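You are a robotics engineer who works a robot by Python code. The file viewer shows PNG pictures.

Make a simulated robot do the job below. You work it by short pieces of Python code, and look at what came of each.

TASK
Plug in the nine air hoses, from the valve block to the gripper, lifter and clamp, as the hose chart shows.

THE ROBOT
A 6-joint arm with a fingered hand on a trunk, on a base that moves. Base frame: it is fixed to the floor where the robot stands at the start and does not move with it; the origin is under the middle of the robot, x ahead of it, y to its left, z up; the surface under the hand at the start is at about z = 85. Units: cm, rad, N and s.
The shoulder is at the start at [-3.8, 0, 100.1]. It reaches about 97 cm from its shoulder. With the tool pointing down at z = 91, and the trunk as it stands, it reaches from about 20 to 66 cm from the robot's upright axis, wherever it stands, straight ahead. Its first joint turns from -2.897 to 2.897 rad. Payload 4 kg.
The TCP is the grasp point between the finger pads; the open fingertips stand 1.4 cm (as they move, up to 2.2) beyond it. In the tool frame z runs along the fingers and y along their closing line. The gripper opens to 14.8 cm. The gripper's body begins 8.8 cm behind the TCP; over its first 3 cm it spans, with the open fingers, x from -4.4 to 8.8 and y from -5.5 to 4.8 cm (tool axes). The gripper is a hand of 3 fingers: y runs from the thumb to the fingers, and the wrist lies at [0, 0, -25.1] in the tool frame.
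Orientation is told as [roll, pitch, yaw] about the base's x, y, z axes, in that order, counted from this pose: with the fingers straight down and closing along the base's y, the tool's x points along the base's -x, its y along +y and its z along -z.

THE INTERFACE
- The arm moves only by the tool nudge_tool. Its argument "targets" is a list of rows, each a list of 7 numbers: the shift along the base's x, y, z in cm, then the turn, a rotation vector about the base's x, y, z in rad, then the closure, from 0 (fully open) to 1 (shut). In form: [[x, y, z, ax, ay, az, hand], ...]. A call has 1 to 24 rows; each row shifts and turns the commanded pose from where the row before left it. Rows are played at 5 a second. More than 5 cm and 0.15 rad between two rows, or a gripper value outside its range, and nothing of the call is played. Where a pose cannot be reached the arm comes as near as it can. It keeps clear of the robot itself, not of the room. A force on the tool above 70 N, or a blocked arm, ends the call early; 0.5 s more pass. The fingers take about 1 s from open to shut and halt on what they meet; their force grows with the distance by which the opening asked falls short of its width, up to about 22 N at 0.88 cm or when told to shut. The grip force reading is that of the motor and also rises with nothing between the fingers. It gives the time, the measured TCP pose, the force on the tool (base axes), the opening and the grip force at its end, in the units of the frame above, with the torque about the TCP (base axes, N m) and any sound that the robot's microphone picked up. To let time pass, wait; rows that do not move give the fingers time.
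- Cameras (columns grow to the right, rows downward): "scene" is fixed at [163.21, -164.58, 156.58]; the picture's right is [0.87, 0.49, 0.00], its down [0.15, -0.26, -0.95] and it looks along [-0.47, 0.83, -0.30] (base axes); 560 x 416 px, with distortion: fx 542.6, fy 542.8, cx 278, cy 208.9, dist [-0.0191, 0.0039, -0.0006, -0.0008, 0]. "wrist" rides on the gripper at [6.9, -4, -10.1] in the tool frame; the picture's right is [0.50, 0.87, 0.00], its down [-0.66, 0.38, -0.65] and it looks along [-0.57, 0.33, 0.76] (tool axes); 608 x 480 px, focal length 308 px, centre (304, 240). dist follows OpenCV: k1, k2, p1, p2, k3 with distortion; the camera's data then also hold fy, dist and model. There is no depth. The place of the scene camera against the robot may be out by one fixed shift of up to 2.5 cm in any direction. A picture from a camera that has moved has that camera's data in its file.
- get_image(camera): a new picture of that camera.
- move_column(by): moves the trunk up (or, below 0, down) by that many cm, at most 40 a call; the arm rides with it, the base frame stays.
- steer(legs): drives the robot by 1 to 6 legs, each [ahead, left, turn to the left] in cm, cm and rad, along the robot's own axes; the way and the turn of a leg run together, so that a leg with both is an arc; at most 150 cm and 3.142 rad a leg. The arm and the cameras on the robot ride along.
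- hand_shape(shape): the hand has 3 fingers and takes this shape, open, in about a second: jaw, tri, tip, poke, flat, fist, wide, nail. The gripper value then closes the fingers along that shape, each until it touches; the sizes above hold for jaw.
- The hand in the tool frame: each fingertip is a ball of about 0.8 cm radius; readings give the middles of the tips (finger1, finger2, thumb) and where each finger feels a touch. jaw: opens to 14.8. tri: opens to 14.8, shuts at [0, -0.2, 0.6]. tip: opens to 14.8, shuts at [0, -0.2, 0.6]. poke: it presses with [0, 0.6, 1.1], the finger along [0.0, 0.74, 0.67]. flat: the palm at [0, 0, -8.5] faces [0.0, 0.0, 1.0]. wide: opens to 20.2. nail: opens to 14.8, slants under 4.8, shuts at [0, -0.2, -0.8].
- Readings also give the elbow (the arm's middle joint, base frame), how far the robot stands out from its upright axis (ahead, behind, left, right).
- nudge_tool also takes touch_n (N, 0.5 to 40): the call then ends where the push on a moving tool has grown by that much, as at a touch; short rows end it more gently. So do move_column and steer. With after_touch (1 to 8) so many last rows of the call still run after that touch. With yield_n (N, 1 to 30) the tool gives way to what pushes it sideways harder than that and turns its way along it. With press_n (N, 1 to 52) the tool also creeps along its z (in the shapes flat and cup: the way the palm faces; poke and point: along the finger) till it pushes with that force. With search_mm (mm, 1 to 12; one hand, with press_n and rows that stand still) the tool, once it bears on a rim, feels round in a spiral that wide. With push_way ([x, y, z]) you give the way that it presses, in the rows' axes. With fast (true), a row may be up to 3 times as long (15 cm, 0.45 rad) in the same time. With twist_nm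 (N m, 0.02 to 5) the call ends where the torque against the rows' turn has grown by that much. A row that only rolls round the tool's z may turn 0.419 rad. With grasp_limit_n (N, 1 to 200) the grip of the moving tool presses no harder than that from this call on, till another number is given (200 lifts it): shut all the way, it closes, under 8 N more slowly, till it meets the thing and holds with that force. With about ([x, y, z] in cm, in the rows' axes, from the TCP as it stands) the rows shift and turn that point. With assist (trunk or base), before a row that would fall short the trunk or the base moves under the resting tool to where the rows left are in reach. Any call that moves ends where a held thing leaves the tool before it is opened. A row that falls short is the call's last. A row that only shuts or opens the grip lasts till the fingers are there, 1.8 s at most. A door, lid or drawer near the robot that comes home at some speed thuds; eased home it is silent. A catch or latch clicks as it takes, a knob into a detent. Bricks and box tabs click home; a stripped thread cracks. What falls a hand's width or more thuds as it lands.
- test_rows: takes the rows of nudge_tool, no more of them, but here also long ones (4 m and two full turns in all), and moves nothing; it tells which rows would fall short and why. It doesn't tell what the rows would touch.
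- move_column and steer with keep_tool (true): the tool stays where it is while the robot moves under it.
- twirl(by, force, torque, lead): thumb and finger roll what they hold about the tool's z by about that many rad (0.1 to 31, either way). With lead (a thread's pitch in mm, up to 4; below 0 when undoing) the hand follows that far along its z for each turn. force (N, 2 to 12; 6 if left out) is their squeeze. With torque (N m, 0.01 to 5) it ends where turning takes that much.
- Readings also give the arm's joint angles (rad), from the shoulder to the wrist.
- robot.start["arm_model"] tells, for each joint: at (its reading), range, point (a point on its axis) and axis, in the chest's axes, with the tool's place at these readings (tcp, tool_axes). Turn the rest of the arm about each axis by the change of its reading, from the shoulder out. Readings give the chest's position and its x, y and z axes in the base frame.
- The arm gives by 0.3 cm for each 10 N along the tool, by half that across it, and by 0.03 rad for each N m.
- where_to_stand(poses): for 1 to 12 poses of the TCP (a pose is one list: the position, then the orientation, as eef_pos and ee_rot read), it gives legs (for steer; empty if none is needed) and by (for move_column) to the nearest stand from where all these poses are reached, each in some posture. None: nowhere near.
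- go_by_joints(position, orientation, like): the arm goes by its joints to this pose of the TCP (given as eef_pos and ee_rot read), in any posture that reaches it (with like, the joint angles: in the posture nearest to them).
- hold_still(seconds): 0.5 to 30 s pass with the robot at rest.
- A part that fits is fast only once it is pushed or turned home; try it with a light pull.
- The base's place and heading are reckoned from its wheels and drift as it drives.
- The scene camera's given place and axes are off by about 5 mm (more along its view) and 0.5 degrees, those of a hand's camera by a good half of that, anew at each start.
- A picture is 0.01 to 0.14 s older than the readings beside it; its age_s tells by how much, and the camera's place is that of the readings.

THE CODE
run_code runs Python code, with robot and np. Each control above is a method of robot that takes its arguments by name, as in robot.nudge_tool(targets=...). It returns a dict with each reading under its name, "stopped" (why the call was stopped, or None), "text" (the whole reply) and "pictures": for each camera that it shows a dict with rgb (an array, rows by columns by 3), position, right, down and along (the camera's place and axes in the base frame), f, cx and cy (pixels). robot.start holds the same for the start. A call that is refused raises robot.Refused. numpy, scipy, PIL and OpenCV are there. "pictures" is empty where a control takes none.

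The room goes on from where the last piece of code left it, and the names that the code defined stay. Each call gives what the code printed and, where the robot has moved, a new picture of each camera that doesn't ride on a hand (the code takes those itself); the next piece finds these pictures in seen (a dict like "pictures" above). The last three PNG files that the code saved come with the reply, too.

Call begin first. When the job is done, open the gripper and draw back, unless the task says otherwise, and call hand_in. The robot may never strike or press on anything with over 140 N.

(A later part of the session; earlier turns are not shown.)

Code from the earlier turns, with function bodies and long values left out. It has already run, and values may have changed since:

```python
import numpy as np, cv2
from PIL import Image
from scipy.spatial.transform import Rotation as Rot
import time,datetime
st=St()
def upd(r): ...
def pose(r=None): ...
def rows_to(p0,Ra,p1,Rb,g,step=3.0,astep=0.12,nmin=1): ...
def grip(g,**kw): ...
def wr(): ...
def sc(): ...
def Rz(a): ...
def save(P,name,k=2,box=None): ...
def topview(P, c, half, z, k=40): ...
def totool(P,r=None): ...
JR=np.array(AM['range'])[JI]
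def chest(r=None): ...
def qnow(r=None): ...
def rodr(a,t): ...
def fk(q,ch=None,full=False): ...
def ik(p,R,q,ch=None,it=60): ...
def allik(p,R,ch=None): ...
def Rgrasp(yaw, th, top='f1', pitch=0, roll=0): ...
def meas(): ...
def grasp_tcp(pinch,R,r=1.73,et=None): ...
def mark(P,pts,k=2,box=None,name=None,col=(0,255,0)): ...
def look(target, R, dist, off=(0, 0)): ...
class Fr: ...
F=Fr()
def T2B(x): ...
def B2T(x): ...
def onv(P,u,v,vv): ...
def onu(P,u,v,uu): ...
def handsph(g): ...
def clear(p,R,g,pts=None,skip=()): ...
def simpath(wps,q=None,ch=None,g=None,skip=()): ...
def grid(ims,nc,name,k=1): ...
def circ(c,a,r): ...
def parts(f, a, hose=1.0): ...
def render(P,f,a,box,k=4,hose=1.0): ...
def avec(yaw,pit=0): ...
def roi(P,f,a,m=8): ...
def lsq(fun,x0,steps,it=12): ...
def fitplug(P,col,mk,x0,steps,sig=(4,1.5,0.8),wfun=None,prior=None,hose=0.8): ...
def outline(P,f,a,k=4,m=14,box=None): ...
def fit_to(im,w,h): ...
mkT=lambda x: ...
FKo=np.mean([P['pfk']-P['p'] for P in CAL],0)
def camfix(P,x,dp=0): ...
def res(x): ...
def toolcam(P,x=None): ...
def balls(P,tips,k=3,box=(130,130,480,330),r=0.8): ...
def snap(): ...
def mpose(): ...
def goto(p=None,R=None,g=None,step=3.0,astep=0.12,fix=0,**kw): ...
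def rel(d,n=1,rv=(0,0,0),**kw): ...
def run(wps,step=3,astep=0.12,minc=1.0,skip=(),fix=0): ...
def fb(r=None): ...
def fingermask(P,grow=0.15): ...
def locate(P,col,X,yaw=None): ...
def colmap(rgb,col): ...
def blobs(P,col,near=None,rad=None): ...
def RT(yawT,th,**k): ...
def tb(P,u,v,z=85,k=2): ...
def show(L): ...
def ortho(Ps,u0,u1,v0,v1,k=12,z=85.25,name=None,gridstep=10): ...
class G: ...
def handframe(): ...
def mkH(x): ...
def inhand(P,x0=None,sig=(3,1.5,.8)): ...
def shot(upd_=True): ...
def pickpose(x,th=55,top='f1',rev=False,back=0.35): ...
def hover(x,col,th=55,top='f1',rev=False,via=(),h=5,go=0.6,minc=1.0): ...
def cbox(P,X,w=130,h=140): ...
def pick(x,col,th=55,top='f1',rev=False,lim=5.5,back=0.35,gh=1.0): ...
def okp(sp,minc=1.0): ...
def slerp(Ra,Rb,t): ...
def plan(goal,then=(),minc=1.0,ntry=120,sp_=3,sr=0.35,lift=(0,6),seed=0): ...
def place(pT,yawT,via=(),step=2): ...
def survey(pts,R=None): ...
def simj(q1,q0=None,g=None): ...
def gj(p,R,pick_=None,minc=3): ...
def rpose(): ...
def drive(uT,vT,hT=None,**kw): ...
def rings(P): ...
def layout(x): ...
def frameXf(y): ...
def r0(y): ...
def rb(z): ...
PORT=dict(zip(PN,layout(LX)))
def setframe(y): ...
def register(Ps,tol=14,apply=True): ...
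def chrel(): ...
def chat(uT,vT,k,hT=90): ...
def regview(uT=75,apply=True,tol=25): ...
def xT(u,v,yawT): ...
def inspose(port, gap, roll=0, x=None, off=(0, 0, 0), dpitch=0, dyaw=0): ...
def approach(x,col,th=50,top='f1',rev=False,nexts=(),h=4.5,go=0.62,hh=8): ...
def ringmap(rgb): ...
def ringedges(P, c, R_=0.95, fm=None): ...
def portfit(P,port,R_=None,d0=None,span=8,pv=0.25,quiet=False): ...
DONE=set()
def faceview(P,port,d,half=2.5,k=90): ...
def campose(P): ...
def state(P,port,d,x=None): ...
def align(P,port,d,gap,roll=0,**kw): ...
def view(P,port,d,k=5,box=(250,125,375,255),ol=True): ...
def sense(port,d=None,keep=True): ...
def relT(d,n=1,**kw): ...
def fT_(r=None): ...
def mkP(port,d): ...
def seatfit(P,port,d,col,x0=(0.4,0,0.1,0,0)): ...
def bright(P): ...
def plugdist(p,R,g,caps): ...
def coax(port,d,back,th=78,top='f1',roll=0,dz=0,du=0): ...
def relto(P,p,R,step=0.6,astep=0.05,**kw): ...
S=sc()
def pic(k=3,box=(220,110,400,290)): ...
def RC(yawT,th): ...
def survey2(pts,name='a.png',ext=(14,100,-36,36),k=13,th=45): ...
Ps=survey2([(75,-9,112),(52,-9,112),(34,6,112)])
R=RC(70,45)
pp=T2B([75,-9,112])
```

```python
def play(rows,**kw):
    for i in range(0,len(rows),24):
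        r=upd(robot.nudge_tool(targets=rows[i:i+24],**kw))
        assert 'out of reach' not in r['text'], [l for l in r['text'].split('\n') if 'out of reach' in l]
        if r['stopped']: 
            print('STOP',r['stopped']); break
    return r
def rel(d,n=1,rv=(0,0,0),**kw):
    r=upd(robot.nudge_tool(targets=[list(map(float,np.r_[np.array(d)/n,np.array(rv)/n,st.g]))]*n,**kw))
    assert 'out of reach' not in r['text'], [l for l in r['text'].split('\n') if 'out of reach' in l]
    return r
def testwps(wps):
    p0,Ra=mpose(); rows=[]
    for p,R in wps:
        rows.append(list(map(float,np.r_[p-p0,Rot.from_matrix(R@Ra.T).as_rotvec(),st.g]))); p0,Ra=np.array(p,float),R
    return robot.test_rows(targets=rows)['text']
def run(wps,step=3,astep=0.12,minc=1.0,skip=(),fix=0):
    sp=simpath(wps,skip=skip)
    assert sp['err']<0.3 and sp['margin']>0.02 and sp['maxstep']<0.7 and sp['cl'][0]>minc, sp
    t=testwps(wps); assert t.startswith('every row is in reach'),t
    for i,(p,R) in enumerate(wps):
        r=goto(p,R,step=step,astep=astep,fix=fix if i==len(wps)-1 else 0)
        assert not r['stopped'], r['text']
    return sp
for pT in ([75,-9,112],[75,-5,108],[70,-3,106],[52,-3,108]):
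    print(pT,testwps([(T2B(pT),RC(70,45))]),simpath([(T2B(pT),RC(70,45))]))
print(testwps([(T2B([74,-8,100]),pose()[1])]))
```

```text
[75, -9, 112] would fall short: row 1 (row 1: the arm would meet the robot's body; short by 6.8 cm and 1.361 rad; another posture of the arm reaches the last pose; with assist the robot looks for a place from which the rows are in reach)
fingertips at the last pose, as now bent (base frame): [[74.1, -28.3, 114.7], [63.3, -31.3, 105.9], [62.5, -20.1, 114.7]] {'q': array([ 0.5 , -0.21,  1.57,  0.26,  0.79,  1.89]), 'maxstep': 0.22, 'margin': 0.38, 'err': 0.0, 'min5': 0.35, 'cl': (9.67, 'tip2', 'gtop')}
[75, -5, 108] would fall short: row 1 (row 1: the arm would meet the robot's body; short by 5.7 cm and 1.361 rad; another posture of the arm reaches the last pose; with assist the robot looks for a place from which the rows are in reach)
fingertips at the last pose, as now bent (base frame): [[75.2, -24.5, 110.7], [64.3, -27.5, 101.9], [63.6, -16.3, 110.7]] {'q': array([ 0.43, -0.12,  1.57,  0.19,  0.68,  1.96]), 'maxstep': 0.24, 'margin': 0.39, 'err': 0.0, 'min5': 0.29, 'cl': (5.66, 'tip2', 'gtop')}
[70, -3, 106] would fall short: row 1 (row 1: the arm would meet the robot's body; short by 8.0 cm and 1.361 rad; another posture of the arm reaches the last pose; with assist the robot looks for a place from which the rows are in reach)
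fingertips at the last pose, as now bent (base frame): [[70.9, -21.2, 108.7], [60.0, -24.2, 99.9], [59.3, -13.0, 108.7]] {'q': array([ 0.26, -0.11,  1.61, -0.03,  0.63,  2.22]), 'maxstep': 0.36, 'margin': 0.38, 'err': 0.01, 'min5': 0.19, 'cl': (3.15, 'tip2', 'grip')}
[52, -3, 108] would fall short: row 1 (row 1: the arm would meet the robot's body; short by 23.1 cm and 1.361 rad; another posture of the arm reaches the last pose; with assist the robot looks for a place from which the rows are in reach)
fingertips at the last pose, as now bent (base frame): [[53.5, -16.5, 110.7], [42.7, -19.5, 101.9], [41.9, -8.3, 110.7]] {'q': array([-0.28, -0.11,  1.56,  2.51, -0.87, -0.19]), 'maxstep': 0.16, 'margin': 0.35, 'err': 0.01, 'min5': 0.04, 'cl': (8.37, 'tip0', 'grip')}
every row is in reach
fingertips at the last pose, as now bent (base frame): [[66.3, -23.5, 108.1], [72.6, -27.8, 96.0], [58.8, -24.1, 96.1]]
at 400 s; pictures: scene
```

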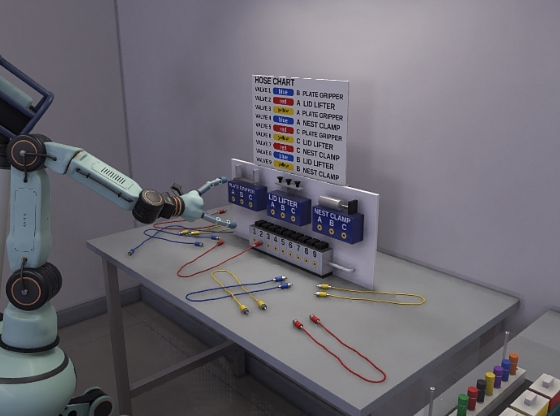

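```python
JR[1,0]=-0.25
grip(0.7); run([(T2B([74,-6,100]),pose()[1])]); print(qnow())
Ps=survey2([(74,-5,108),(50,-3,109),(34,8,109)])
```

```text
[ 0.621 -0.075  2.175  2.206  0.82  -1.328]
b T [52.88 -4.83] yawT 23.5 e 0.038
b T [51.3   3.29] yawT 28.7 e 0.041
b T [94.54 -3.97] yawT 64.2 e 0.058
r T [57.63  1.37] yawT 108.4 e 0.009
r T [40.23 15.1 ] yawT 85.0 e 0.016
r T [28.05 24.27] yawT 84.1 e 0.017
y T [39.26 -1.28] yawT -99.6 e 0.019
y T [42.71  1.12] yawT -111.9 e 0.03
y T [111.01  -1.74] yawT -143.3 e 0.009
at 413 s; pictures: scene, a.png
```

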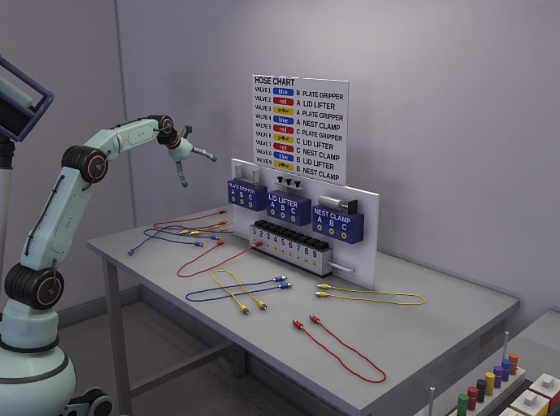

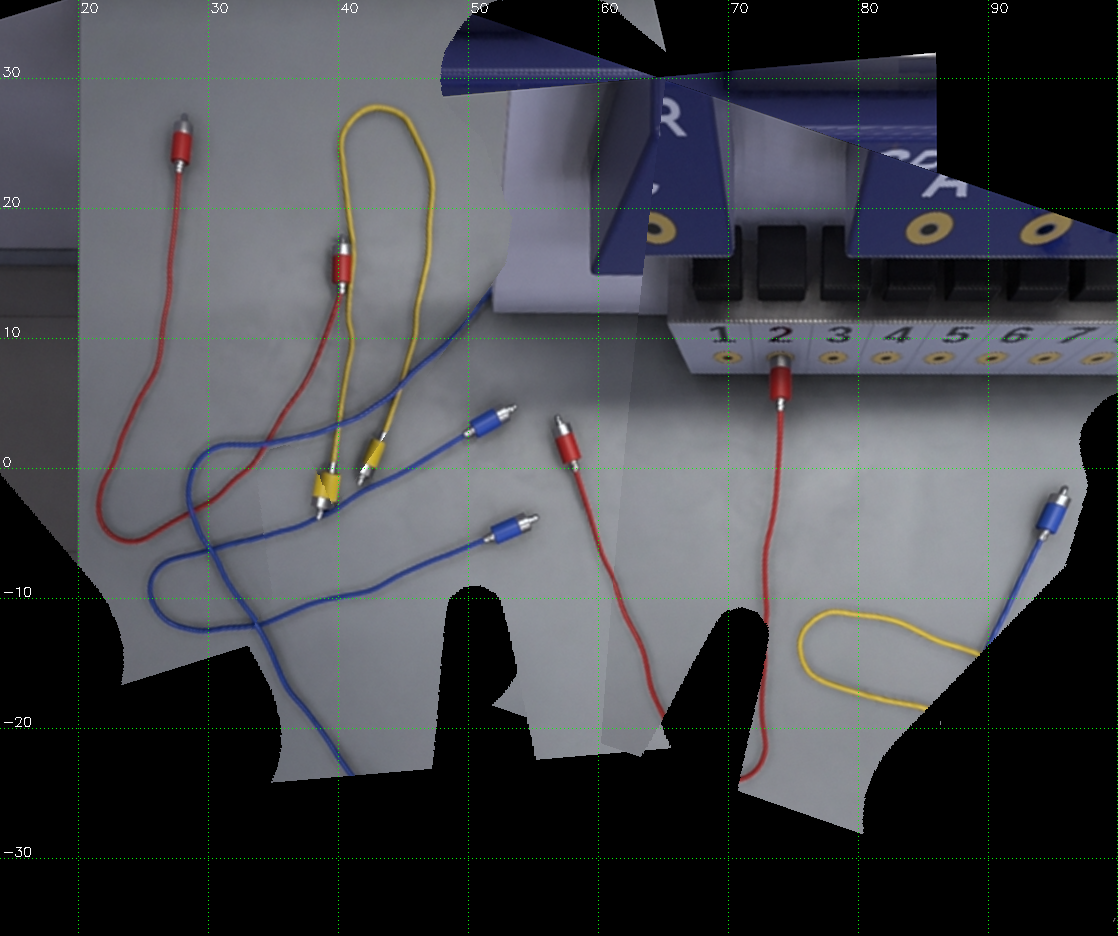

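```python
def pick(x,col,th=50,top='f1',rev=False,lim=20,back=0.45,gh=0.955,press=8):
    G.th,G.top,G.col,G.rev=th,top,col,rev; G.x=np.array([1.75+back,0,-.1,0,0])
    pg,Rg=pickpose(x,th,top,rev,back)
    grip(0.82,grasp_limit_n=3)
    run([(pg+[0,0,1.6],Rg)],fix=1,minc=0.3,skip=('table',))
    P=snap(); x2,e=locate(P,col,x[:2],x[2])
    if e<0.12 and np.linalg.norm(x2[:2]-x[:2])<0.6:
        pg2,_=pickpose(np.r_[x2[:2],x[2]],th,top,rev,back); c=pg2-campose(P)[0]; c[2]=0; print('corr',c)
        if np.linalg.norm(c)>0.06: rel(c,1)
    r=rel([0,0,-2.1],7,touch_n=1.5); dz=(mpose()[0]-pg); print('touch at',dz); 
    assert r['stopped'] and dz[2]<0.55,'bad touch'
    r=rel([0,0,-0.6],6,touch_n=press-2); print('press',mpose()[0]-pg,r['force'])
    st.g=0.885; r=rel([0,0,0],1); fb()
    r=rel([0,0,-0.6],6,touch_n=max(2,press-r['force'][2])); print('low',mpose()[0]-pg,r['force']); shot()
    r=grip(gh,grasp_limit_n=lim); fb()
    r=rel([0,0,1.0],4); fb(); shot()
    assert r['gripper_width']>1.0 and r['finger_force']>2,'no hold'
ims=[]
G.th,G.top,G.rev=50,'f1',False; G.x=np.array([2.1,0,0,0,0])
x,e=approach(xT(52.9,-4.8,23.5),'b',nexts=[inspose('v1',4)])
assert e<0.1
pick(x,'b',50,'f1')
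upd(robot.hold_still(seconds=3)); fb(); shot()
grid(ims,4,'a.png')
```

```text
approach [-0.57  0.24  1.48  2.15 -1.49 -0.13] {'q': array([ 0.38,  0.1 ,  1.87,  4.47, -0.35, -3.59]), 'maxstep': 1.12, 'margin': -1.61, 'err': 0.01, 'min5': 0.05, 'cl': (3.31, 'tip0', 'valve')}
T [52.84 -4.8 ] yawT 22.5 e 0.052
corr [-0.094 -0.075  0.   ]
touch at [-0.052  0.117  0.262]
press [0.073 0.018 0.19 ] [0.6, -0.3, 2.1]
r [1.27  1.562 1.551] z [0.4  0.52 0.5 ] w 1.98 gf 3.2 F [-0.1, 0.2, 0.4] touch [None, [-1.04, 0.19, 0.52], [-0.44, -1.06, 0.63]] [] None
low [ 0.027  0.12  -0.068] [1.2, 0.3, 7.5]
   inhand [ 2.209 -0.031 -0.095  0.052  0.   ] 0.077
r [0.586 1.306 1.402] z [0.04 0.4  0.37] w 1.79 gf 19.9 F [0.7, 1.4, 10.0] touch [[0.23, 0.21, 0.94], [-0.92, 0.28, 0.5], [-0.34, -1.01, 0.53]] [] None
r [0.479 1.115 1.18 ] z [0.18 0.49 0.52] w 0.96 gf 9.4 F [-0.4, -0.2, 2.4] touch [None, [-0.77, 0.3, 0.92], [-0.37, -0.78, 0.74]] [] None
   inhand [ 1.956 -0.023 -0.142 -0.063 -0.051] 0.172
Traceback (most recent call last):
  File "code65", line 23, in <module>
    pick(x,'b',50,'f1')
    ~~~~^^^^^^^^^^^^^^^
  File "code65", line 18, in pick
    assert r['gripper_width']>1.0 and r['finger_force']>2,'no hold'
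           ^^^^^^^^^^^^^^^^^^^^^^^^^^^^^^^^^^^^^^^^^^^^^^
AssertionError: no hold
at 432 s; pictures: scene
```

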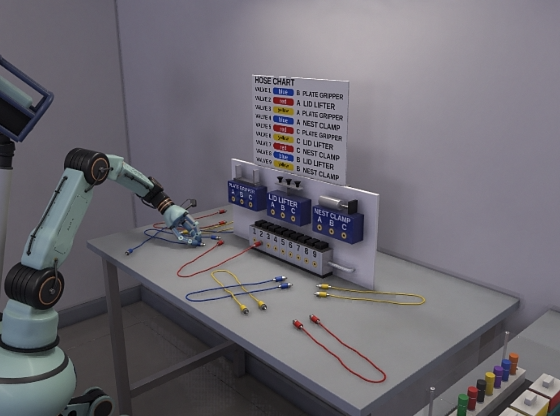

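```python
grip(0.75); rel([0,0,3.5],3); grip(0.62)
def relook(x,col):
    P=snap(); bl=blobs(P,col,x[:2],2.5)
    x2,e=locate(P,col,bl[0][:2] if bl else x[:2],x[2]); show([(x2,e)])
    ims.append(outline(P,*mkT(x2),k=3,box=cbox(P,mkT(x2)[0]))); return x2,e
ims=[]
x,e=relook(x,'b'); assert e<0.1
_pick=pick
def pick(x,col,th=50,top='f1',rev=False,lim=6,back=0.45,gh=0.915,press=7): return _pick(x,col,th,top,rev,lim,back,gh,press)
pick(x,'b',50,'f1')
upd(robot.hold_still(seconds=2)); fb(); shot()
grid(ims,4,'a.png')
```

```text
T [52.96 -4.73] yawT 30.4 e 0.036
corr [ 0.087 -0.049  0.   ]
touch at [-0.054 -0.053  0.322]
press [-0.173  0.016  0.289] [0.0, 0.1, 2.2]
r [1.364 1.64  1.74 ] z [0.45 0.32 0.58] w 2.12 gf 3.5 F [-0.6, 0.0, 0.4] touch [None, [-1.11, 0.18, 0.53], [-0.35, -1.1, 0.64]] [] None
low [-0.159  0.018 -0.019] [-0.4, 0.5, 2.7]
   inhand [ 2.383  0.027 -0.086  0.003  0.021] 0.042
r [0.863 1.498 1.513] z [0.22 0.36 0.52] w 1.83 gf 5.9 F [0.3, -0.1, 1.4] touch [None, [-0.99, 0.26, 0.51], [-0.31, -1.09, 0.71]] [] None
r [0.887 1.498 1.513] z [0.17 0.36 0.52] w 1.77 gf 5.9 F [-0.1, 0.4, -0.3] touch [None, [-1.04, 0.34, 0.51], [-0.29, -1.05, 0.55]] [] None
   inhand [ 2.463 -0.02  -0.164  0.044  0.057] 0.087
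r [0.887 1.498 1.513] z [0.17 0.36 0.52] w 1.77 gf 5.7 F [-0.8, 0.0, -1.2] touch [None, [-1.0, 0.24, 0.51], [-0.34, -1.0, 0.62]] [] None
   inhand [ 2.453 -0.011 -0.202  0.031  0.055] 0.068
at 448 s; pictures: scene, a.png
```

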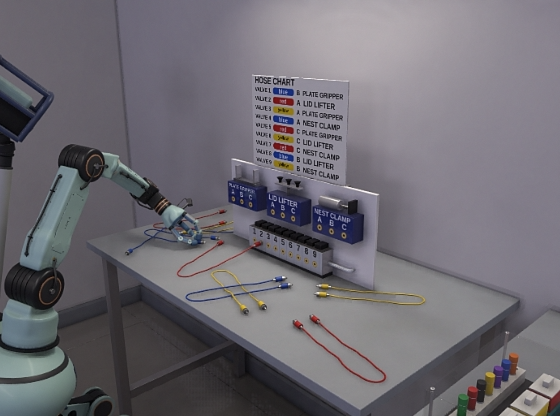

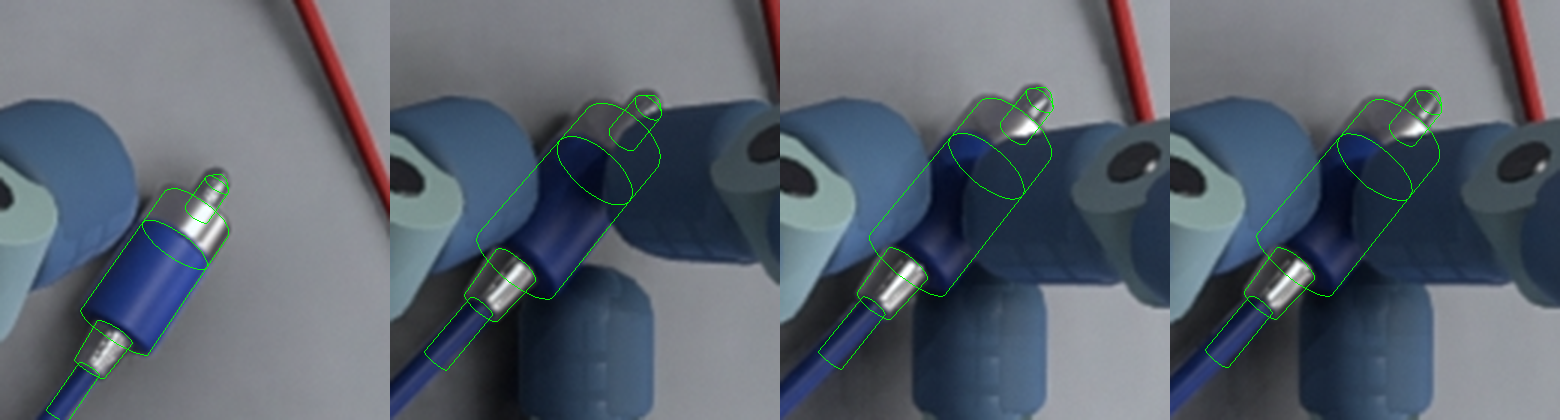

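```python
print(qnow())
run([(mpose()[0]+[0,0,4],pose()[1])],step=1.5)
goal=inspose('v1',5); fin=[inspose('v1',0.8),coax('v1',np.zeros(3),2.6,72)]
t0=time.time()
wps=plan(goal,then=fin,minc=0.1,ntry=200,sr=0.5,sp_=4,lift=(0,5)); print(time.time()-t0)
for p,R in wps: print(B2T(p),R[:,2]@F.R)
print(simpath(wps),simpath(wps+fin)); print(testwps(wps+fin))
```

```text
[-0.426  0.251  1.709  2.037 -1.161 -0.063]
33.28139615058899
[54.27  -2.691 94.997] [0.901 0.433 0.026]
[70.292 -0.829 90.125] [ 0.022  0.729 -0.684]
{'q': array([ 0.38,  0.07,  1.87,  1.09,  0.35, -0.19]), 'maxstep': 0.35, 'margin': 0.25, 'err': 0.01, 'min5': 0.04, 'cl': (3.39, 'tip1', 'table')} {'q': array([ 0.38,  0.21,  2.02,  2.51,  0.68, -1.61]), 'maxstep': 0.35, 'margin': 0.25, 'err': 0.01, 'min5': 0.04, 'cl': (0.81, 'tip0', 'valve')}
every row is in reach
fingertips at the last pose, as now bent (base frame): [[65.4, -13.3, 89.9], [66.5, -13.9, 88.5], [64.1, -13.1, 88.4]]
at 449 s; pictures: scene
```

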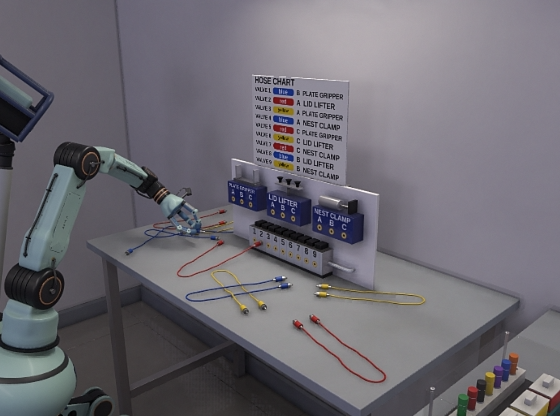

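```python
def carry(goal,then=(),minc=1.5,verbose=True):
    sp=simpath([goal]); 
    if okp(sp,minc) and sp['maxstep']<0.3 and sp['min5']>0.12 and okp(simpath([goal]+list(then),skip=('valve','grip','lift','clamp')),0) and testwps([goal]).startswith('every row'):
        run([goal],step=2,astep=0.1,minc=minc); return
    q0=qnow(); best=None
    for q in allik(*goal):
        s2=simpath(list(then),q=q,skip=('valve','grip','lift','clamp')) if len(then) else None
        c=np.abs(q-q0).sum()+(10 if s2 and not okp(s2,0) else 0)+(20 if simj(q)[0]<minc else 0)
        if best is None or c<best[0]: best=(c,q)
    q=best[1]
    if verbose:
        for t in (.25,.5,.75): p,R=fk(q0+(q-q0)*t); print('  via',B2T(p).round(1),(R[:,2]@F.R).round(2))
    assert best[0]<10,best
    print(gj(*goal,lambda s:np.abs(s-q).max()<0.05,minc=minc))
ims=[]
carry(inspose('v1',6,off=(0,0,1)),fin); fb(); shot()
run([inspose('v1',2.6)],step=1,minc=0.5)
ims=[]
P,d=sense('v1')
grid(ims,2,'a.png'); S=sc(); save(S,'c.png',5,(100,180,320,300))
```

```text
via [59.1  2.3 93.8] [ 0.56  0.63 -0.54]
  via [63.9  5.6 95.1] [ 0.39  0.78 -0.49]
  via [67.5  4.3 94.2] [ 0.2   0.82 -0.54]
Traceback (most recent call last):
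  File "code68", line 17, in <module>
    carry(inspose('v1',6,off=(0,0,1)),fin); fb(); shot()
    ~~~~~^^^^^^^^^^^^^^^^^^^^^^^^^^^^^^^^^
  File "code68", line 14, in carry
    assert best[0]<10,best
           ^^^^^^^^^^
AssertionError: (np.float64(23.813510341408154), array([ 0.387,  0.038,  1.892,  1.06 ,  0.364, -0.162]))
at 449 s; pictures: none, as the robot has not moved
```

```python
SK=('valve','grip','lift','clamp')
def carry(goal,then=(),minc=1.5):
    sp=simpath([goal])
    if okp(sp,minc) and sp['maxstep']<0.3 and sp['min5']>0.12 and okp(simpath([goal]+list(then),skip=SK),0) and testwps([goal]).startswith('every row'):
        run([goal],step=2,astep=0.1,minc=minc); return
    p0,Ra=mpose(); opts=[]
    for dv0,dz0 in ((0,0),(-5,1),(-10,2),(0,6),(-6,6)):
        s0=(p0+F.R@[0,dv0,dz0],Ra)
        if B2T(s0[0])[1]<-24 and dv0<0: continue
        a0=simpath([s0])
        if not okp(a0,minc): continue
        for dv1,dz1 in ((0,0),(-4,1),(-8,2),(-4,6)):
            g1=(goal[0]+F.R@[0,dv1,dz1],goal[1])
            for q in allik(*g1):
                s2=simpath([goal]+list(then),q=q,skip=SK)
                if not okp(s2,0): continue
                cl=simj(q,a0['q'])[0]
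                if cl<minc+1.5: continue
                dev=max(np.linalg.norm(fk(a0['q']+(q-a0['q'])*t)[0]-(s0[0]+(g1[0]-s0[0])*t)) for t in (.25,.5,.75))
                opts.append((np.abs(q-a0['q']).sum()+0.05*(-dv0-dv1+dz0+dz1)+0.1*dev,s0,g1,q,dv0 or dz0,dv1 or dz1,dev))
        if opts and dv0==0 and dz0==0: break
    assert opts,'no carry'
    c,s0,g1,q,m0,m1,dev=min(opts,key=lambda t:t[0]); print('carry by joints',B2T(s0[0]).round(1),B2T(g1[0]).round(1),q.round(2),'dev',round(dev,1))
    if m0: run([s0],step=2)
    gj(*g1,lambda s:np.abs(s-q).max()<0.05,minc=minc)
    if m1: run([goal],step=2,minc=minc)
ims=[]
carry(inspose('v1',6,off=(0,0,1)),fin); fb(); shot()
run([inspose('v1',2.6)],step=1,minc=0.5)
ims=[]
P,d=sense('v1')
grid(ims,2,'a.png'); S=sc(); save(S,'c.png',5,(100,180,320,300))
```

```text
carry by joints [52.5 -5.1 91.8] [70.3 -9.8 93.1] [ 0.49 -0.16  2.1   1.14  0.44 -0.29] dev 11.0
Traceback (most recent call last):
  File "code69", line 29, in <module>
    carry(inspose('v1',6,off=(0,0,1)),fin); fb(); shot()
    ~~~~~^^^^^^^^^^^^^^^^^^^^^^^^^^^^^^^^^
  File "code69", line 26, in carry
    gj(*g1,lambda s:np.abs(s-q).max()<0.05,minc=minc)
    ~~^^^^^^^^^^^^^^^^^^^^^^^^^^^^^^^^^^^^^^^^^^^^^^^
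  File "code39", line 12, in gj
    r=upd(robot.go_by_joints(position=[float(v) for v in p],orientation=[float(v) for v in eul(R)],like=[float(v) for v in np.insert(q,2,0)]))
          ~~~~~~~~~~~~~~~~~~^^^^^^^^^^^^^^^^^^^^^^^^^^^^^^^^^^^^^^^^^^^^^^^^^^^^^^^^^^^^^^^^^^^^^^^^^^^^^^^^^^^^^^^^^^^^^^^^^^^^^^^^^^^^^^^^^
Refused: it found no way there; nothing moved
at 449 s; pictures: scene
```

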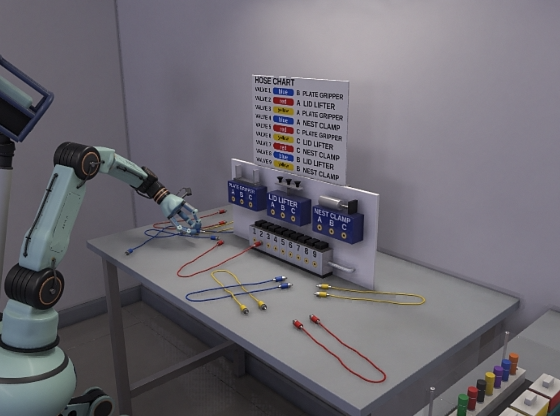

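```python
q=qnow()
for q1 in (-0.4,0,0.3,0.5,0.7):
    o=[]
    for q2 in (-0.35,-0.25,-0.18,-0.1,0):
        qq=q.copy(); qq[0]=q1; qq[1]=q2; qm=q.copy(); qm[0]=(q1+q[0])/2; qn=q.copy(); qn[0]=q1
        t=testwps([fk(qm),fk(qn),fk(qq)]); o.append('ok' if t.startswith('every') else t.split('\n')[0][25:95])
    print(q1,o)
```

```text
-0.4 ['ok', 'ok', 'ok', 'ok', 'ok']
0 ['ok', 'ok', 'ok', 'ok', 'ok']
0.3 ['ok', 'ok', 'ok', 'ok', 'ok']
0.5 ['ok', 'ok', 'ok', 'ok', 'ok']
0.7 ["row 3: the arm would meet the robot's body; short by 8.4 cm and 0.157 ", "row 3: the arm would meet the robot's body; short by 1.3 cm and 0.017 ", 'ok', 'ok', 'ok']
at 449 s; pictures: scene
```

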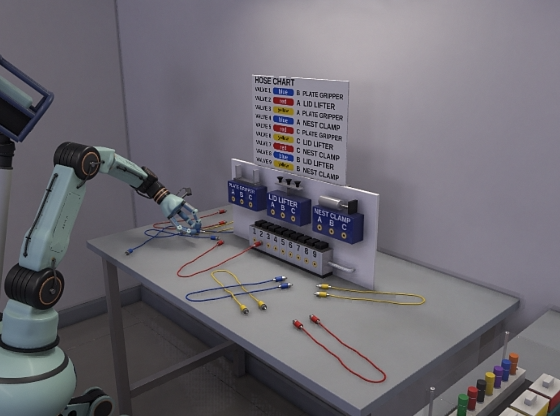

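```python
run([(mpose()[0]+F.R@[0,-3,7],pose()[1])],step=1.5); fb()
g1=inspose('v1',12,off=(0,0,8))
q=[s for s in allik(*g1) if s[4]>0][0]; print(q,simj(q))
try:
    print(gj(*g1,lambda s:np.abs(s-q).max()<0.05,minc=3)); fb(); ims=[]; shot(); grid(ims,2,'a.png')
except robot.Refused as ex: print(ex)
```

```text
r [0.887 1.494 1.513] z [0.17 0.51 0.52] w 1.78 gf 6.6 F [0.1, 0.6, 0.2] touch [None, [-1.03, 0.2, 0.45], [-0.44, -1.16, 0.6]] [] None
[ 0.476 -0.168  1.948  0.878  0.519  0.011] (1.12, 'tip2', 'grip')
Traceback (most recent call last):
  File "code71", line 6, in <module>
    print(gj(*g1,lambda s:np.abs(s-q).max()<0.05,minc=3)); fb(); ims=[]; shot(); grid(ims,2,'a.png')
          ~~^^^^^^^^^^^^^^^^^^^^^^^^^^^^^^^^^^^^^^^^^^^^
  File "code39", line 11, in gj
    q=sols[0]; cl=simj(q); assert cl[0]>minc,(cl,q)
                                  ^^^^^^^^^^
AssertionError: ((1.12, 'tip2', 'grip'), array([ 0.476, -0.168,  1.948,  0.878,  0.519,  0.011]))
at 451 s; pictures: scene
```

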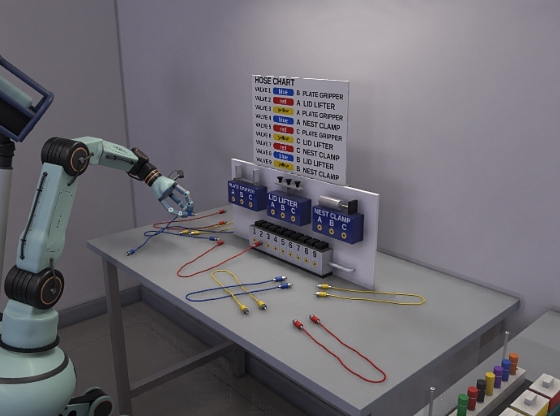

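```python
def ikpos(p,q):
    q=q.copy()
    for k in range(30):
        pp,RR,pts,axs=fk(q,None,True); e=p-pp
        if np.linalg.norm(e)<0.005: break
        J=np.cross(axs[:3],pp-pts[:3]).T; dq=J.T@np.linalg.solve(J@J.T+0.05*np.eye(3),e); q[:3]+=dq*min(1,0.3/np.abs(dq).max())
    return q,np.linalg.norm(e)
def hybrid(q1,q0=None,bump=(0,0,0),g=None,step=2.0,astep=0.1):
    q0=qnow() if q0 is None else q0; g=st.g if g is None else g; p0,R0_=fk(q0); p1,R1_=fk(q1); b=F.R@np.array(bump,float)
    n=int(max(4,np.ceil((np.linalg.norm(p1-p0)+2*np.linalg.norm(b))/step),np.ceil((np.abs(q1-q0)[3:].max()*0.9+abs(q1[0]-q0[0]))/astep)))
    q=q0.copy(); out=[]; cl=(99,); bad=0; up=-1
    for i in range(1,n+1):
        t=i/n; q[3:]=q0[3:]+(q1[3:]-q0[3:])*t; q,e=ikpos(p0+(p1-p0)*t+b*np.sin(np.pi*t),q)
        p,R,pts,_=fk(q,None,True); out.append((p,R)); cl=min(cl,clear(p,R,g,pts)); up=max(up,R[2,2])
        if e>0.1 or np.any(q<JR[:,0]) or np.any(q>JR[:,1]) or (q[0]>0.55 and q[1]<-0.19): bad=1
    return out,cl,bad,up
JR[1,0]=-0.5
def playposes(ps,start=None,**kw):
    p0,Ra=fk(qnow()) if start is None else start; rows=[]
    for p,R in ps:
        rows+=rows_to(p0,Ra,p,R,st.g,4,0.145); p0,Ra=p,R
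    if len(rows)<=24: t=robot.test_rows(targets=rows)['text']
    else:
        k=int(np.ceil(len(ps)/24)); t=testwps([(p-FKo,R) for p,R in ps[k-1::k]])
    assert t.startswith('every row'),t
    r=play(rows,**kw); assert not r['stopped'],r['stopped']; return r
def move(goal,then=(),minc=1.5,qs=None,bumps=((0,0,0),(0,0,4),(0,-5,3),(0,-5,9),(0,-10,6),(0,0,12)),step=2.0,astep=0.1):
    q0=qnow(); opts=[]
    for q in (allik(goal[0]+FKo,goal[1]) if qs is None else qs):
        pen=0
        if len(then):
            s2=simpath(list(then),q=q,skip=SK+('table',))
            if not okp(s2,0): pen=50
            pen+=2*s2['maxstep']+(1 if s2['margin']<0.25 else 0)
        for bi,b in enumerate(bumps):
            ps,cl,bad,up=hybrid(q,q0,b,step=step,astep=astep)
            if not bad and cl[0]>minc: opts.append((np.abs(q-q0).sum()+pen+0.2*bi+3*max(0,up+0.2),q,ps,cl,b,up)); break
    assert opts,'no move'
    c,q,ps,cl,b,up=min(opts,key=lambda t:t[0]); print('move',q.round(2),cl,b,'cost',round(c,1),'up',round(up,2))
    assert c<50,'next steps infeasible'
    playposes(ps)
    if np.abs(qnow()-q).max()>0.15: print('POSTURE DIFFERS',qnow(),q)
ims=[]
move(inspose('v1',6,off=(0,0,1)),fin); fb(); shot()
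run([inspose('v1',2.6)],step=1,minc=0.5)
ims=[]
P,d=sense('v1')
grid(ims,2,'a.png'); S=sc(); save(S,'c.png',5,(100,180,320,300))
```

```text
move [ 0.39  0.04  1.89  1.05  0.37 -0.15] (4.54, 'tip1', 'table') (0, 0, 0) cost 4.6 up -0.54
r [0.887 1.428 1.513] z [0.17 0.36 0.52] w 1.76 gf 6.6 F [-0.3, 0.1, -0.2] touch [None, [-1.03, 0.19, 0.46], [-0.41, -1.13, 0.58]] [] None
   inhand [ 2.463  0.018 -0.307 -0.013  0.126] 0.077
   port v1 d [-0.01   0.215  0.263] R 0.95 {'v1': 36} rms 0.007
   inhand [ 2.466  0.014 -0.34  -0.011  0.106] 0.082
   face gap 2.87 tip du -0.06 dz -0.51 yaw 0.1 pitch -1.2
at 459 s; pictures: scene, a.png, c.png
```

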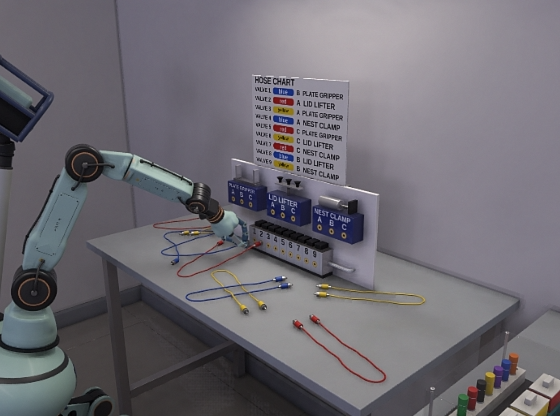

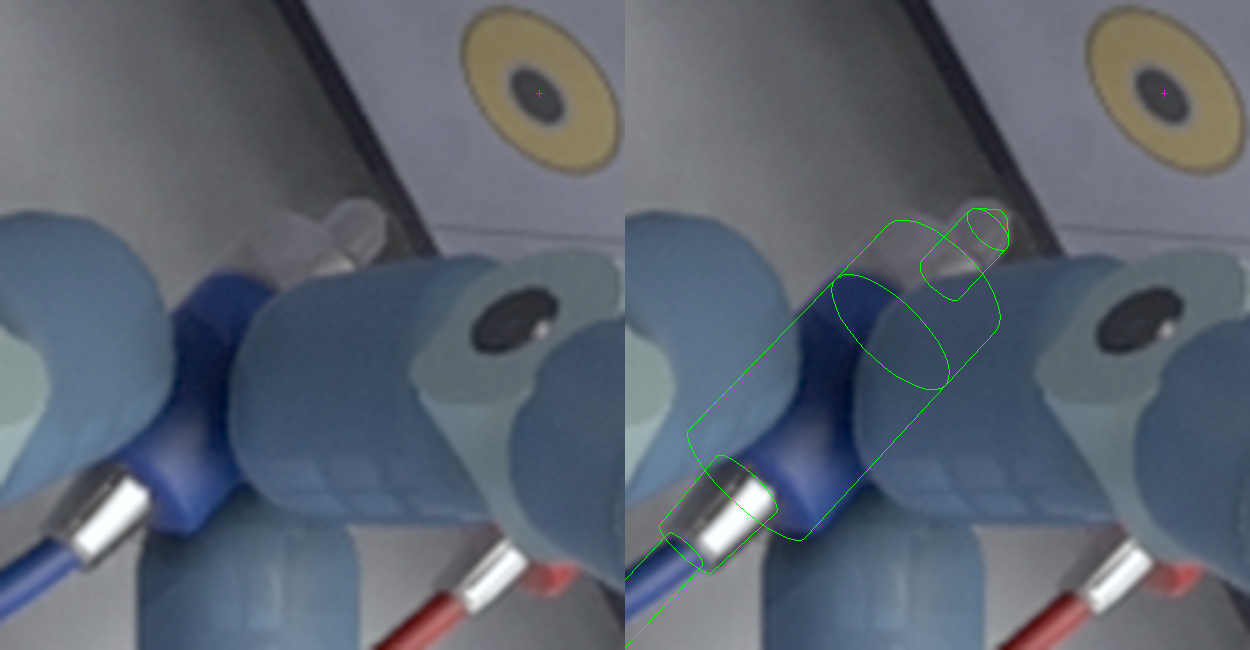

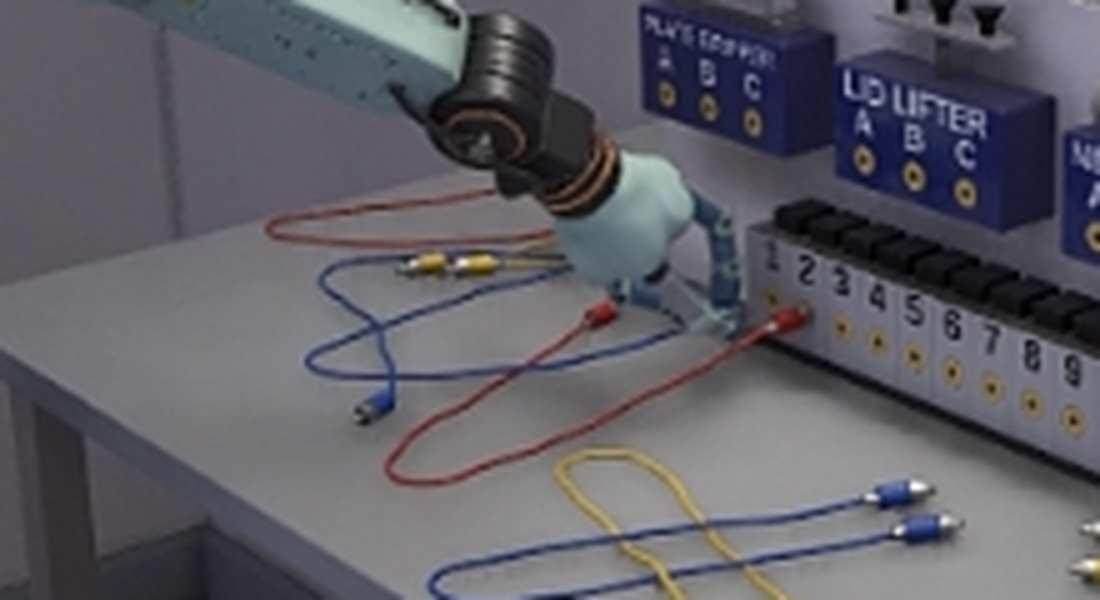

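```python
def FT(r=None):
    r=r or st.r; return np.array(r.get('mean force',r['force']))@F.R
def rear_off(P,port,d):
    pt,Rt=campose(P); f,a=mkH(G.x); c=B2T(pt+Rt@(f-a*2.4))-PORT[port]-d; return c
def stage1(port,d,P,bias=(0.07,0,0.08),fmax=4.3,gapmin=0.45):
    sg=1 if G.top=='f1' else -1; b=np.array(bias)*[sg,1,1]
    r=align(P,port,d+b,1.8); assert not r['stopped'] or abs(FT()[1])<2; P,d=sense(port,d,keep=False)
    r=align(P,port,d+b,1.15); P,d=sense(port,d,keep=False); fT,aT=state(P,port,d+b); ims.append(view(P,port,d,k=3))
    tip=fT+aT*0.8; c=-np.array([tip[0],0,tip[2]])
    if np.linalg.norm(c)>0.05: relT(c,1)
    r=relT([0,-fT[1]-0.45,0],7,touch_n=2.5); rel([0,0,0],2); print('   F',FT()); P,d=sense(port,d,keep=False); ims.append(view(P,port,d,k=3,ol=False))
    return P,d
ims=[]
P,d=stage1('v1',d,P); print('rear',rear_off(P,'v1',d)); fb()
grid(ims,3,'a.png')
```

```text
port v1 d [-0.065  0.212  0.224] R 0.95 {'v1': 36} rms 0.008
   inhand [ 2.457  0.02  -0.389 -0.008  0.113] 0.1
   face gap 1.72 tip du 0.09 dz -0.01 yaw 0.2 pitch -0.0
   port v1 d [-0.101  0.118  0.311] R 0.95 {'v1': 23, 'v3': 23} rms 0.028
   inhand [ 2.456  0.026 -0.385 -0.012  0.089] 0.101
   face gap 1.01 tip du 0.08 dz 0.02 yaw -0.4 pitch -1.1
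   face gap 1.01 tip du 0.01 dz -0.06 yaw -0.4 pitch -1.1
   F [ 0.51 -1.83  0.14]
   port v1 d [-0.08   0.191  0.341] R 0.95 {'v1': 21, 'v3': 33} rms 0.031
   inhand [ 2.435  0.011 -0.465 -0.021  0.063] 0.057
   face gap 0.67 tip du 0.15 dz -0.10 yaw -1.0 pitch -2.5
rear [ 0.096 -3.064  0.043]
r [0.887 1.397 1.513] z [0.17 0.52 0.52] w 1.66 gf 5.8 F [-1.0, -2.5, 0.2] touch [None, [-0.99, 0.09, 0.6], [-0.33, -1.23, 0.55]] [] None
at 464 s; pictures: scene, a.png
```

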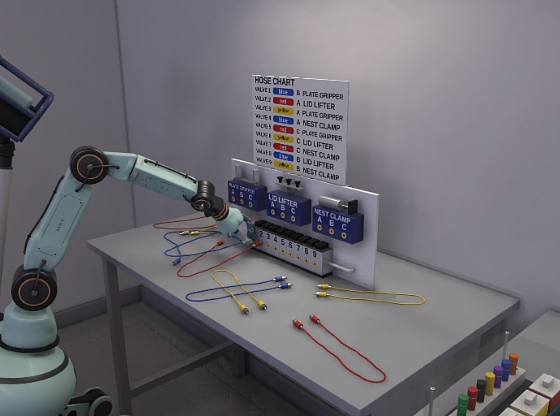

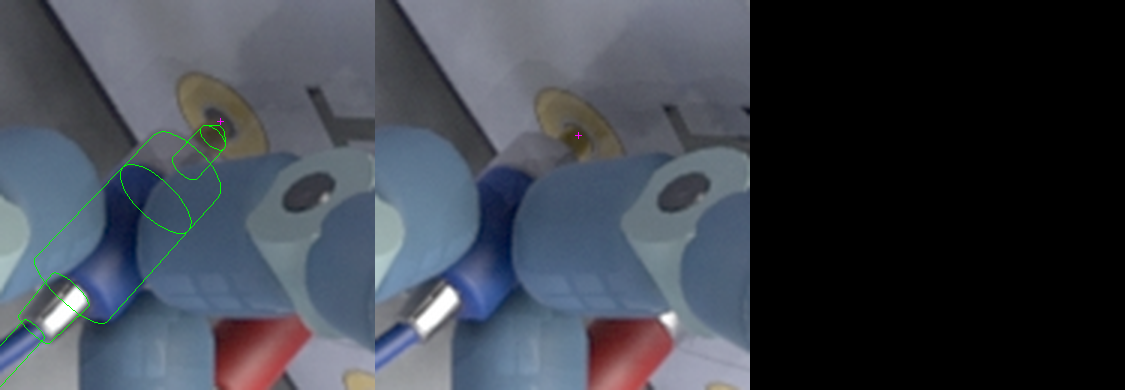

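```python
ims=[]
r=relT([0,0.3,0],3,touch_n=2.5); print(FT()); P,d=sense('v1',d,keep=False); ims.append(view(P,'v1',d,k=3,ol=False))
def regrip(port,d,P,gap,th=72,roll=0,n=5,back=2.2,dz=-0.12,go=0.855):
    pt,Rt=campose(P); p1,R1=coax(port,d,gap+back,th,G.top,roll,dz=dz)
    rv=Rot.from_matrix(R1@Rt.T).as_rotvec(); n=max(n,int(np.ceil(np.linalg.norm(rv)/0.12)))
    back_=F.R@[0,-0.15,0]
    rows=[list(map(float,np.r_[back_*0.0,0,0,0,go]))]+[list(map(float,np.r_[(p1-pt)/n,rv/n,go]))]*n
    st.g=go; r=play(rows); return r
fT,aT=state(P,'v1',d)
r=regrip('v1',d,P,-fT[1]); fT_()
P=snap(); d2=portfit(P,'v1',0.92,d,pv=0.15); d=d if d2 is None else d2; xs=seatfit(P,'v1',d,'b',(0.5,0,0.1,0,0))
f,a=mkP('v1',d)(xs); pt,Rt=campose(P); print('sleeve point in tool',Rt.T@(f-a*2.2-pt))
Image.fromarray(outline(bright(P),f,a,k=3,box=(150,80,450,340))).save('b.png'); grid(ims,3,'a.png')
```

```text
[ 0.535 -2.342  0.6  ]
   port v1 d [-0.147  0.174  0.271] R 0.95 {'v1': 16, 'v3': 36} rms 0.037
   inhand [ 2.407  0.01  -0.465 -0.031  0.054] 0.036
   face gap 0.53 tip du 0.13 dz -0.03 yaw -1.5 pitch -3.0
   face gap 0.53 tip du 0.13 dz -0.03 yaw -1.5 pitch -3.0
   F(T) [-0.474  0.596  0.4  ] pos [70.217  3.499 89.365] w 2.22 gf 0.0 []
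   port v1 d [-0.007  0.045  0.186] R 0.95 {'v1': 23, 'v3': 32} rms 0.022
   seat: gap 1.23 yaw -3.6 pitch -39.8 off 0.00 0.00 e 0.324
sleeve point in tool [ 1.85   0.925 -0.213]
at 467 s; pictures: scene, b.png, a.png
```

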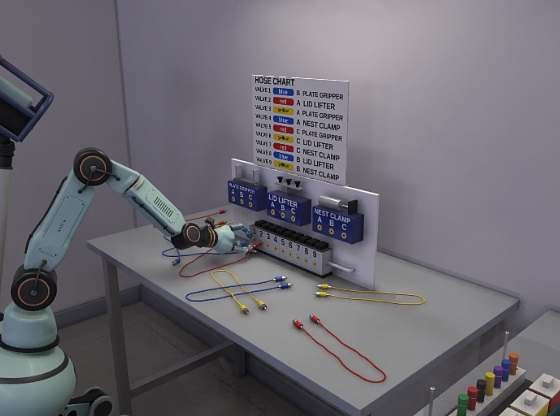

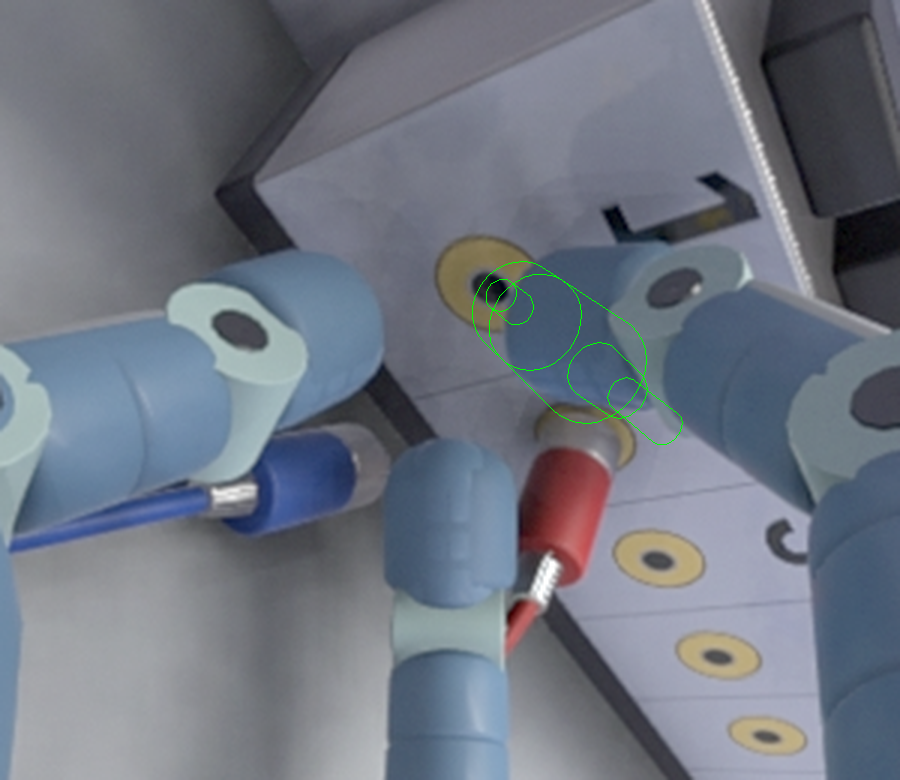

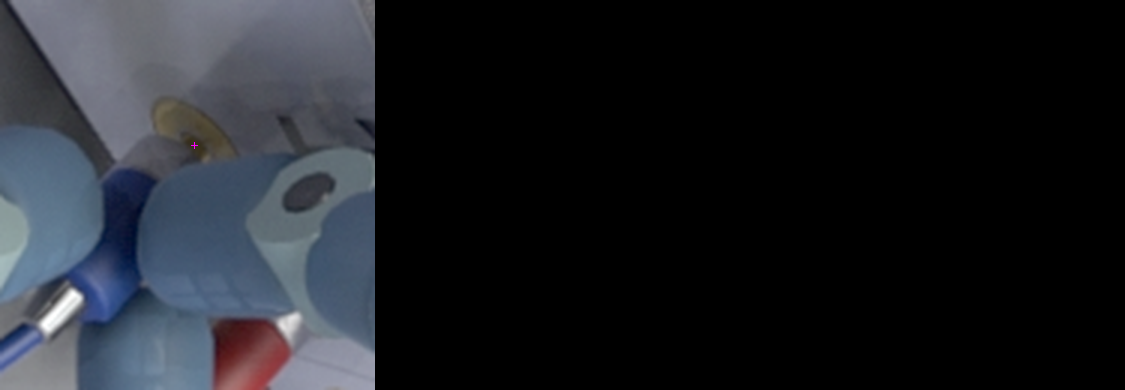

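```python
relT([-0.5,-1.0,1.5],3); relT([0,-3,4],3); relT([0,-3,4],3)
def inspose(port,gap,roll=0,x=None,off=(0,0,0),dpitch=0,dyaw=0):
    f,a=mkH(G.x if x is None else x); o,B=handframe()
    l=B[:,1]-a*np.dot(a,B[:,1]); l/=np.linalg.norm(l); Bt=np.c_[a,l,np.cross(a,l)]
    Wd=F.R@Rz(np.pi/2+dyaw)@rodr(np.array([0,1.,0]),-dpitch)@rodr(np.array([1.,0,0]),np.radians(roll))
    R=Wd@Bt.T
    return T2B(PORT[port]+[0,-gap,0]+np.array(off))-R@f,R
def survey2(pts,name='a.png',ext=(14,100,-36,36),k=13,th=45):
    Ps=[]
    for u,v,z in pts:
        p,h=rpose(); ur,vr=B2T(p)[:2]; yw=np.degrees(np.arctan2(v-vr,u-ur))
        move((T2B([u,v,z]),RC(yw,th)),step=3,astep=0.13,minc=2)
        if st.g!=0: grip(0)
        Ps.append(snap())
    im=ortho(Ps,*ext,k=k); PL=[]
    for c in 'ryb':
        for P in Ps:
            for X in blobs(P,c):
                XT=B2T(X)
                if (XT[1]>6.2 and 51<XT[0]<118) or not (ext[0]<XT[0]<ext[1] and ext[2]<XT[1]<ext[3]): continue
                try: x,e=locate(P,c,X)
                except Exception: continue
                dist=np.linalg.norm(X-P['position'])
                if e<0.15: PL.append((dist+100*e,c,x,e))
    out=[]
    for t in sorted(PL,key=lambda t:t[0]):
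        if all(np.linalg.norm(t[2][:2]-o[2][:2])>1.3 for o in out): out.append(t)
    for t in sorted(out,key=lambda t:t[1]): print(t[1],end=' '); show([t[2:]])
    Image.fromarray(im).save(name); return Ps
Ps=survey2([(68,-5,106),(46,-10,108)],ext=(14,100,-36,30))
```

```text
move [ 0.28 -0.17  1.69  0.14  0.62  2.  ] (7.86, 'tip0', 'grip') (0, 0, 0) cost 6.1 up -0.32
move [-0.24 -0.33  1.8  -0.12  0.66  2.19] (6.6, 'tip2', 'grip') (0, 0, 0) cost 1.3 up -0.71
b T [70.84  3.76] yawT 49.7 e 0.043
b T [48.86  9.33] yawT 26.2 e 0.006
b T [ 61.4  -19.14] yawT -55.9 e 0.077
r T [57.33  1.33] yawT 113.0 e 0.014
r T [40.15 15.06] yawT 87.3 e 0.023
y T [40.17 -1.43] yawT -98.3 e 0.011
at 480 s; pictures: scene, a.png
```

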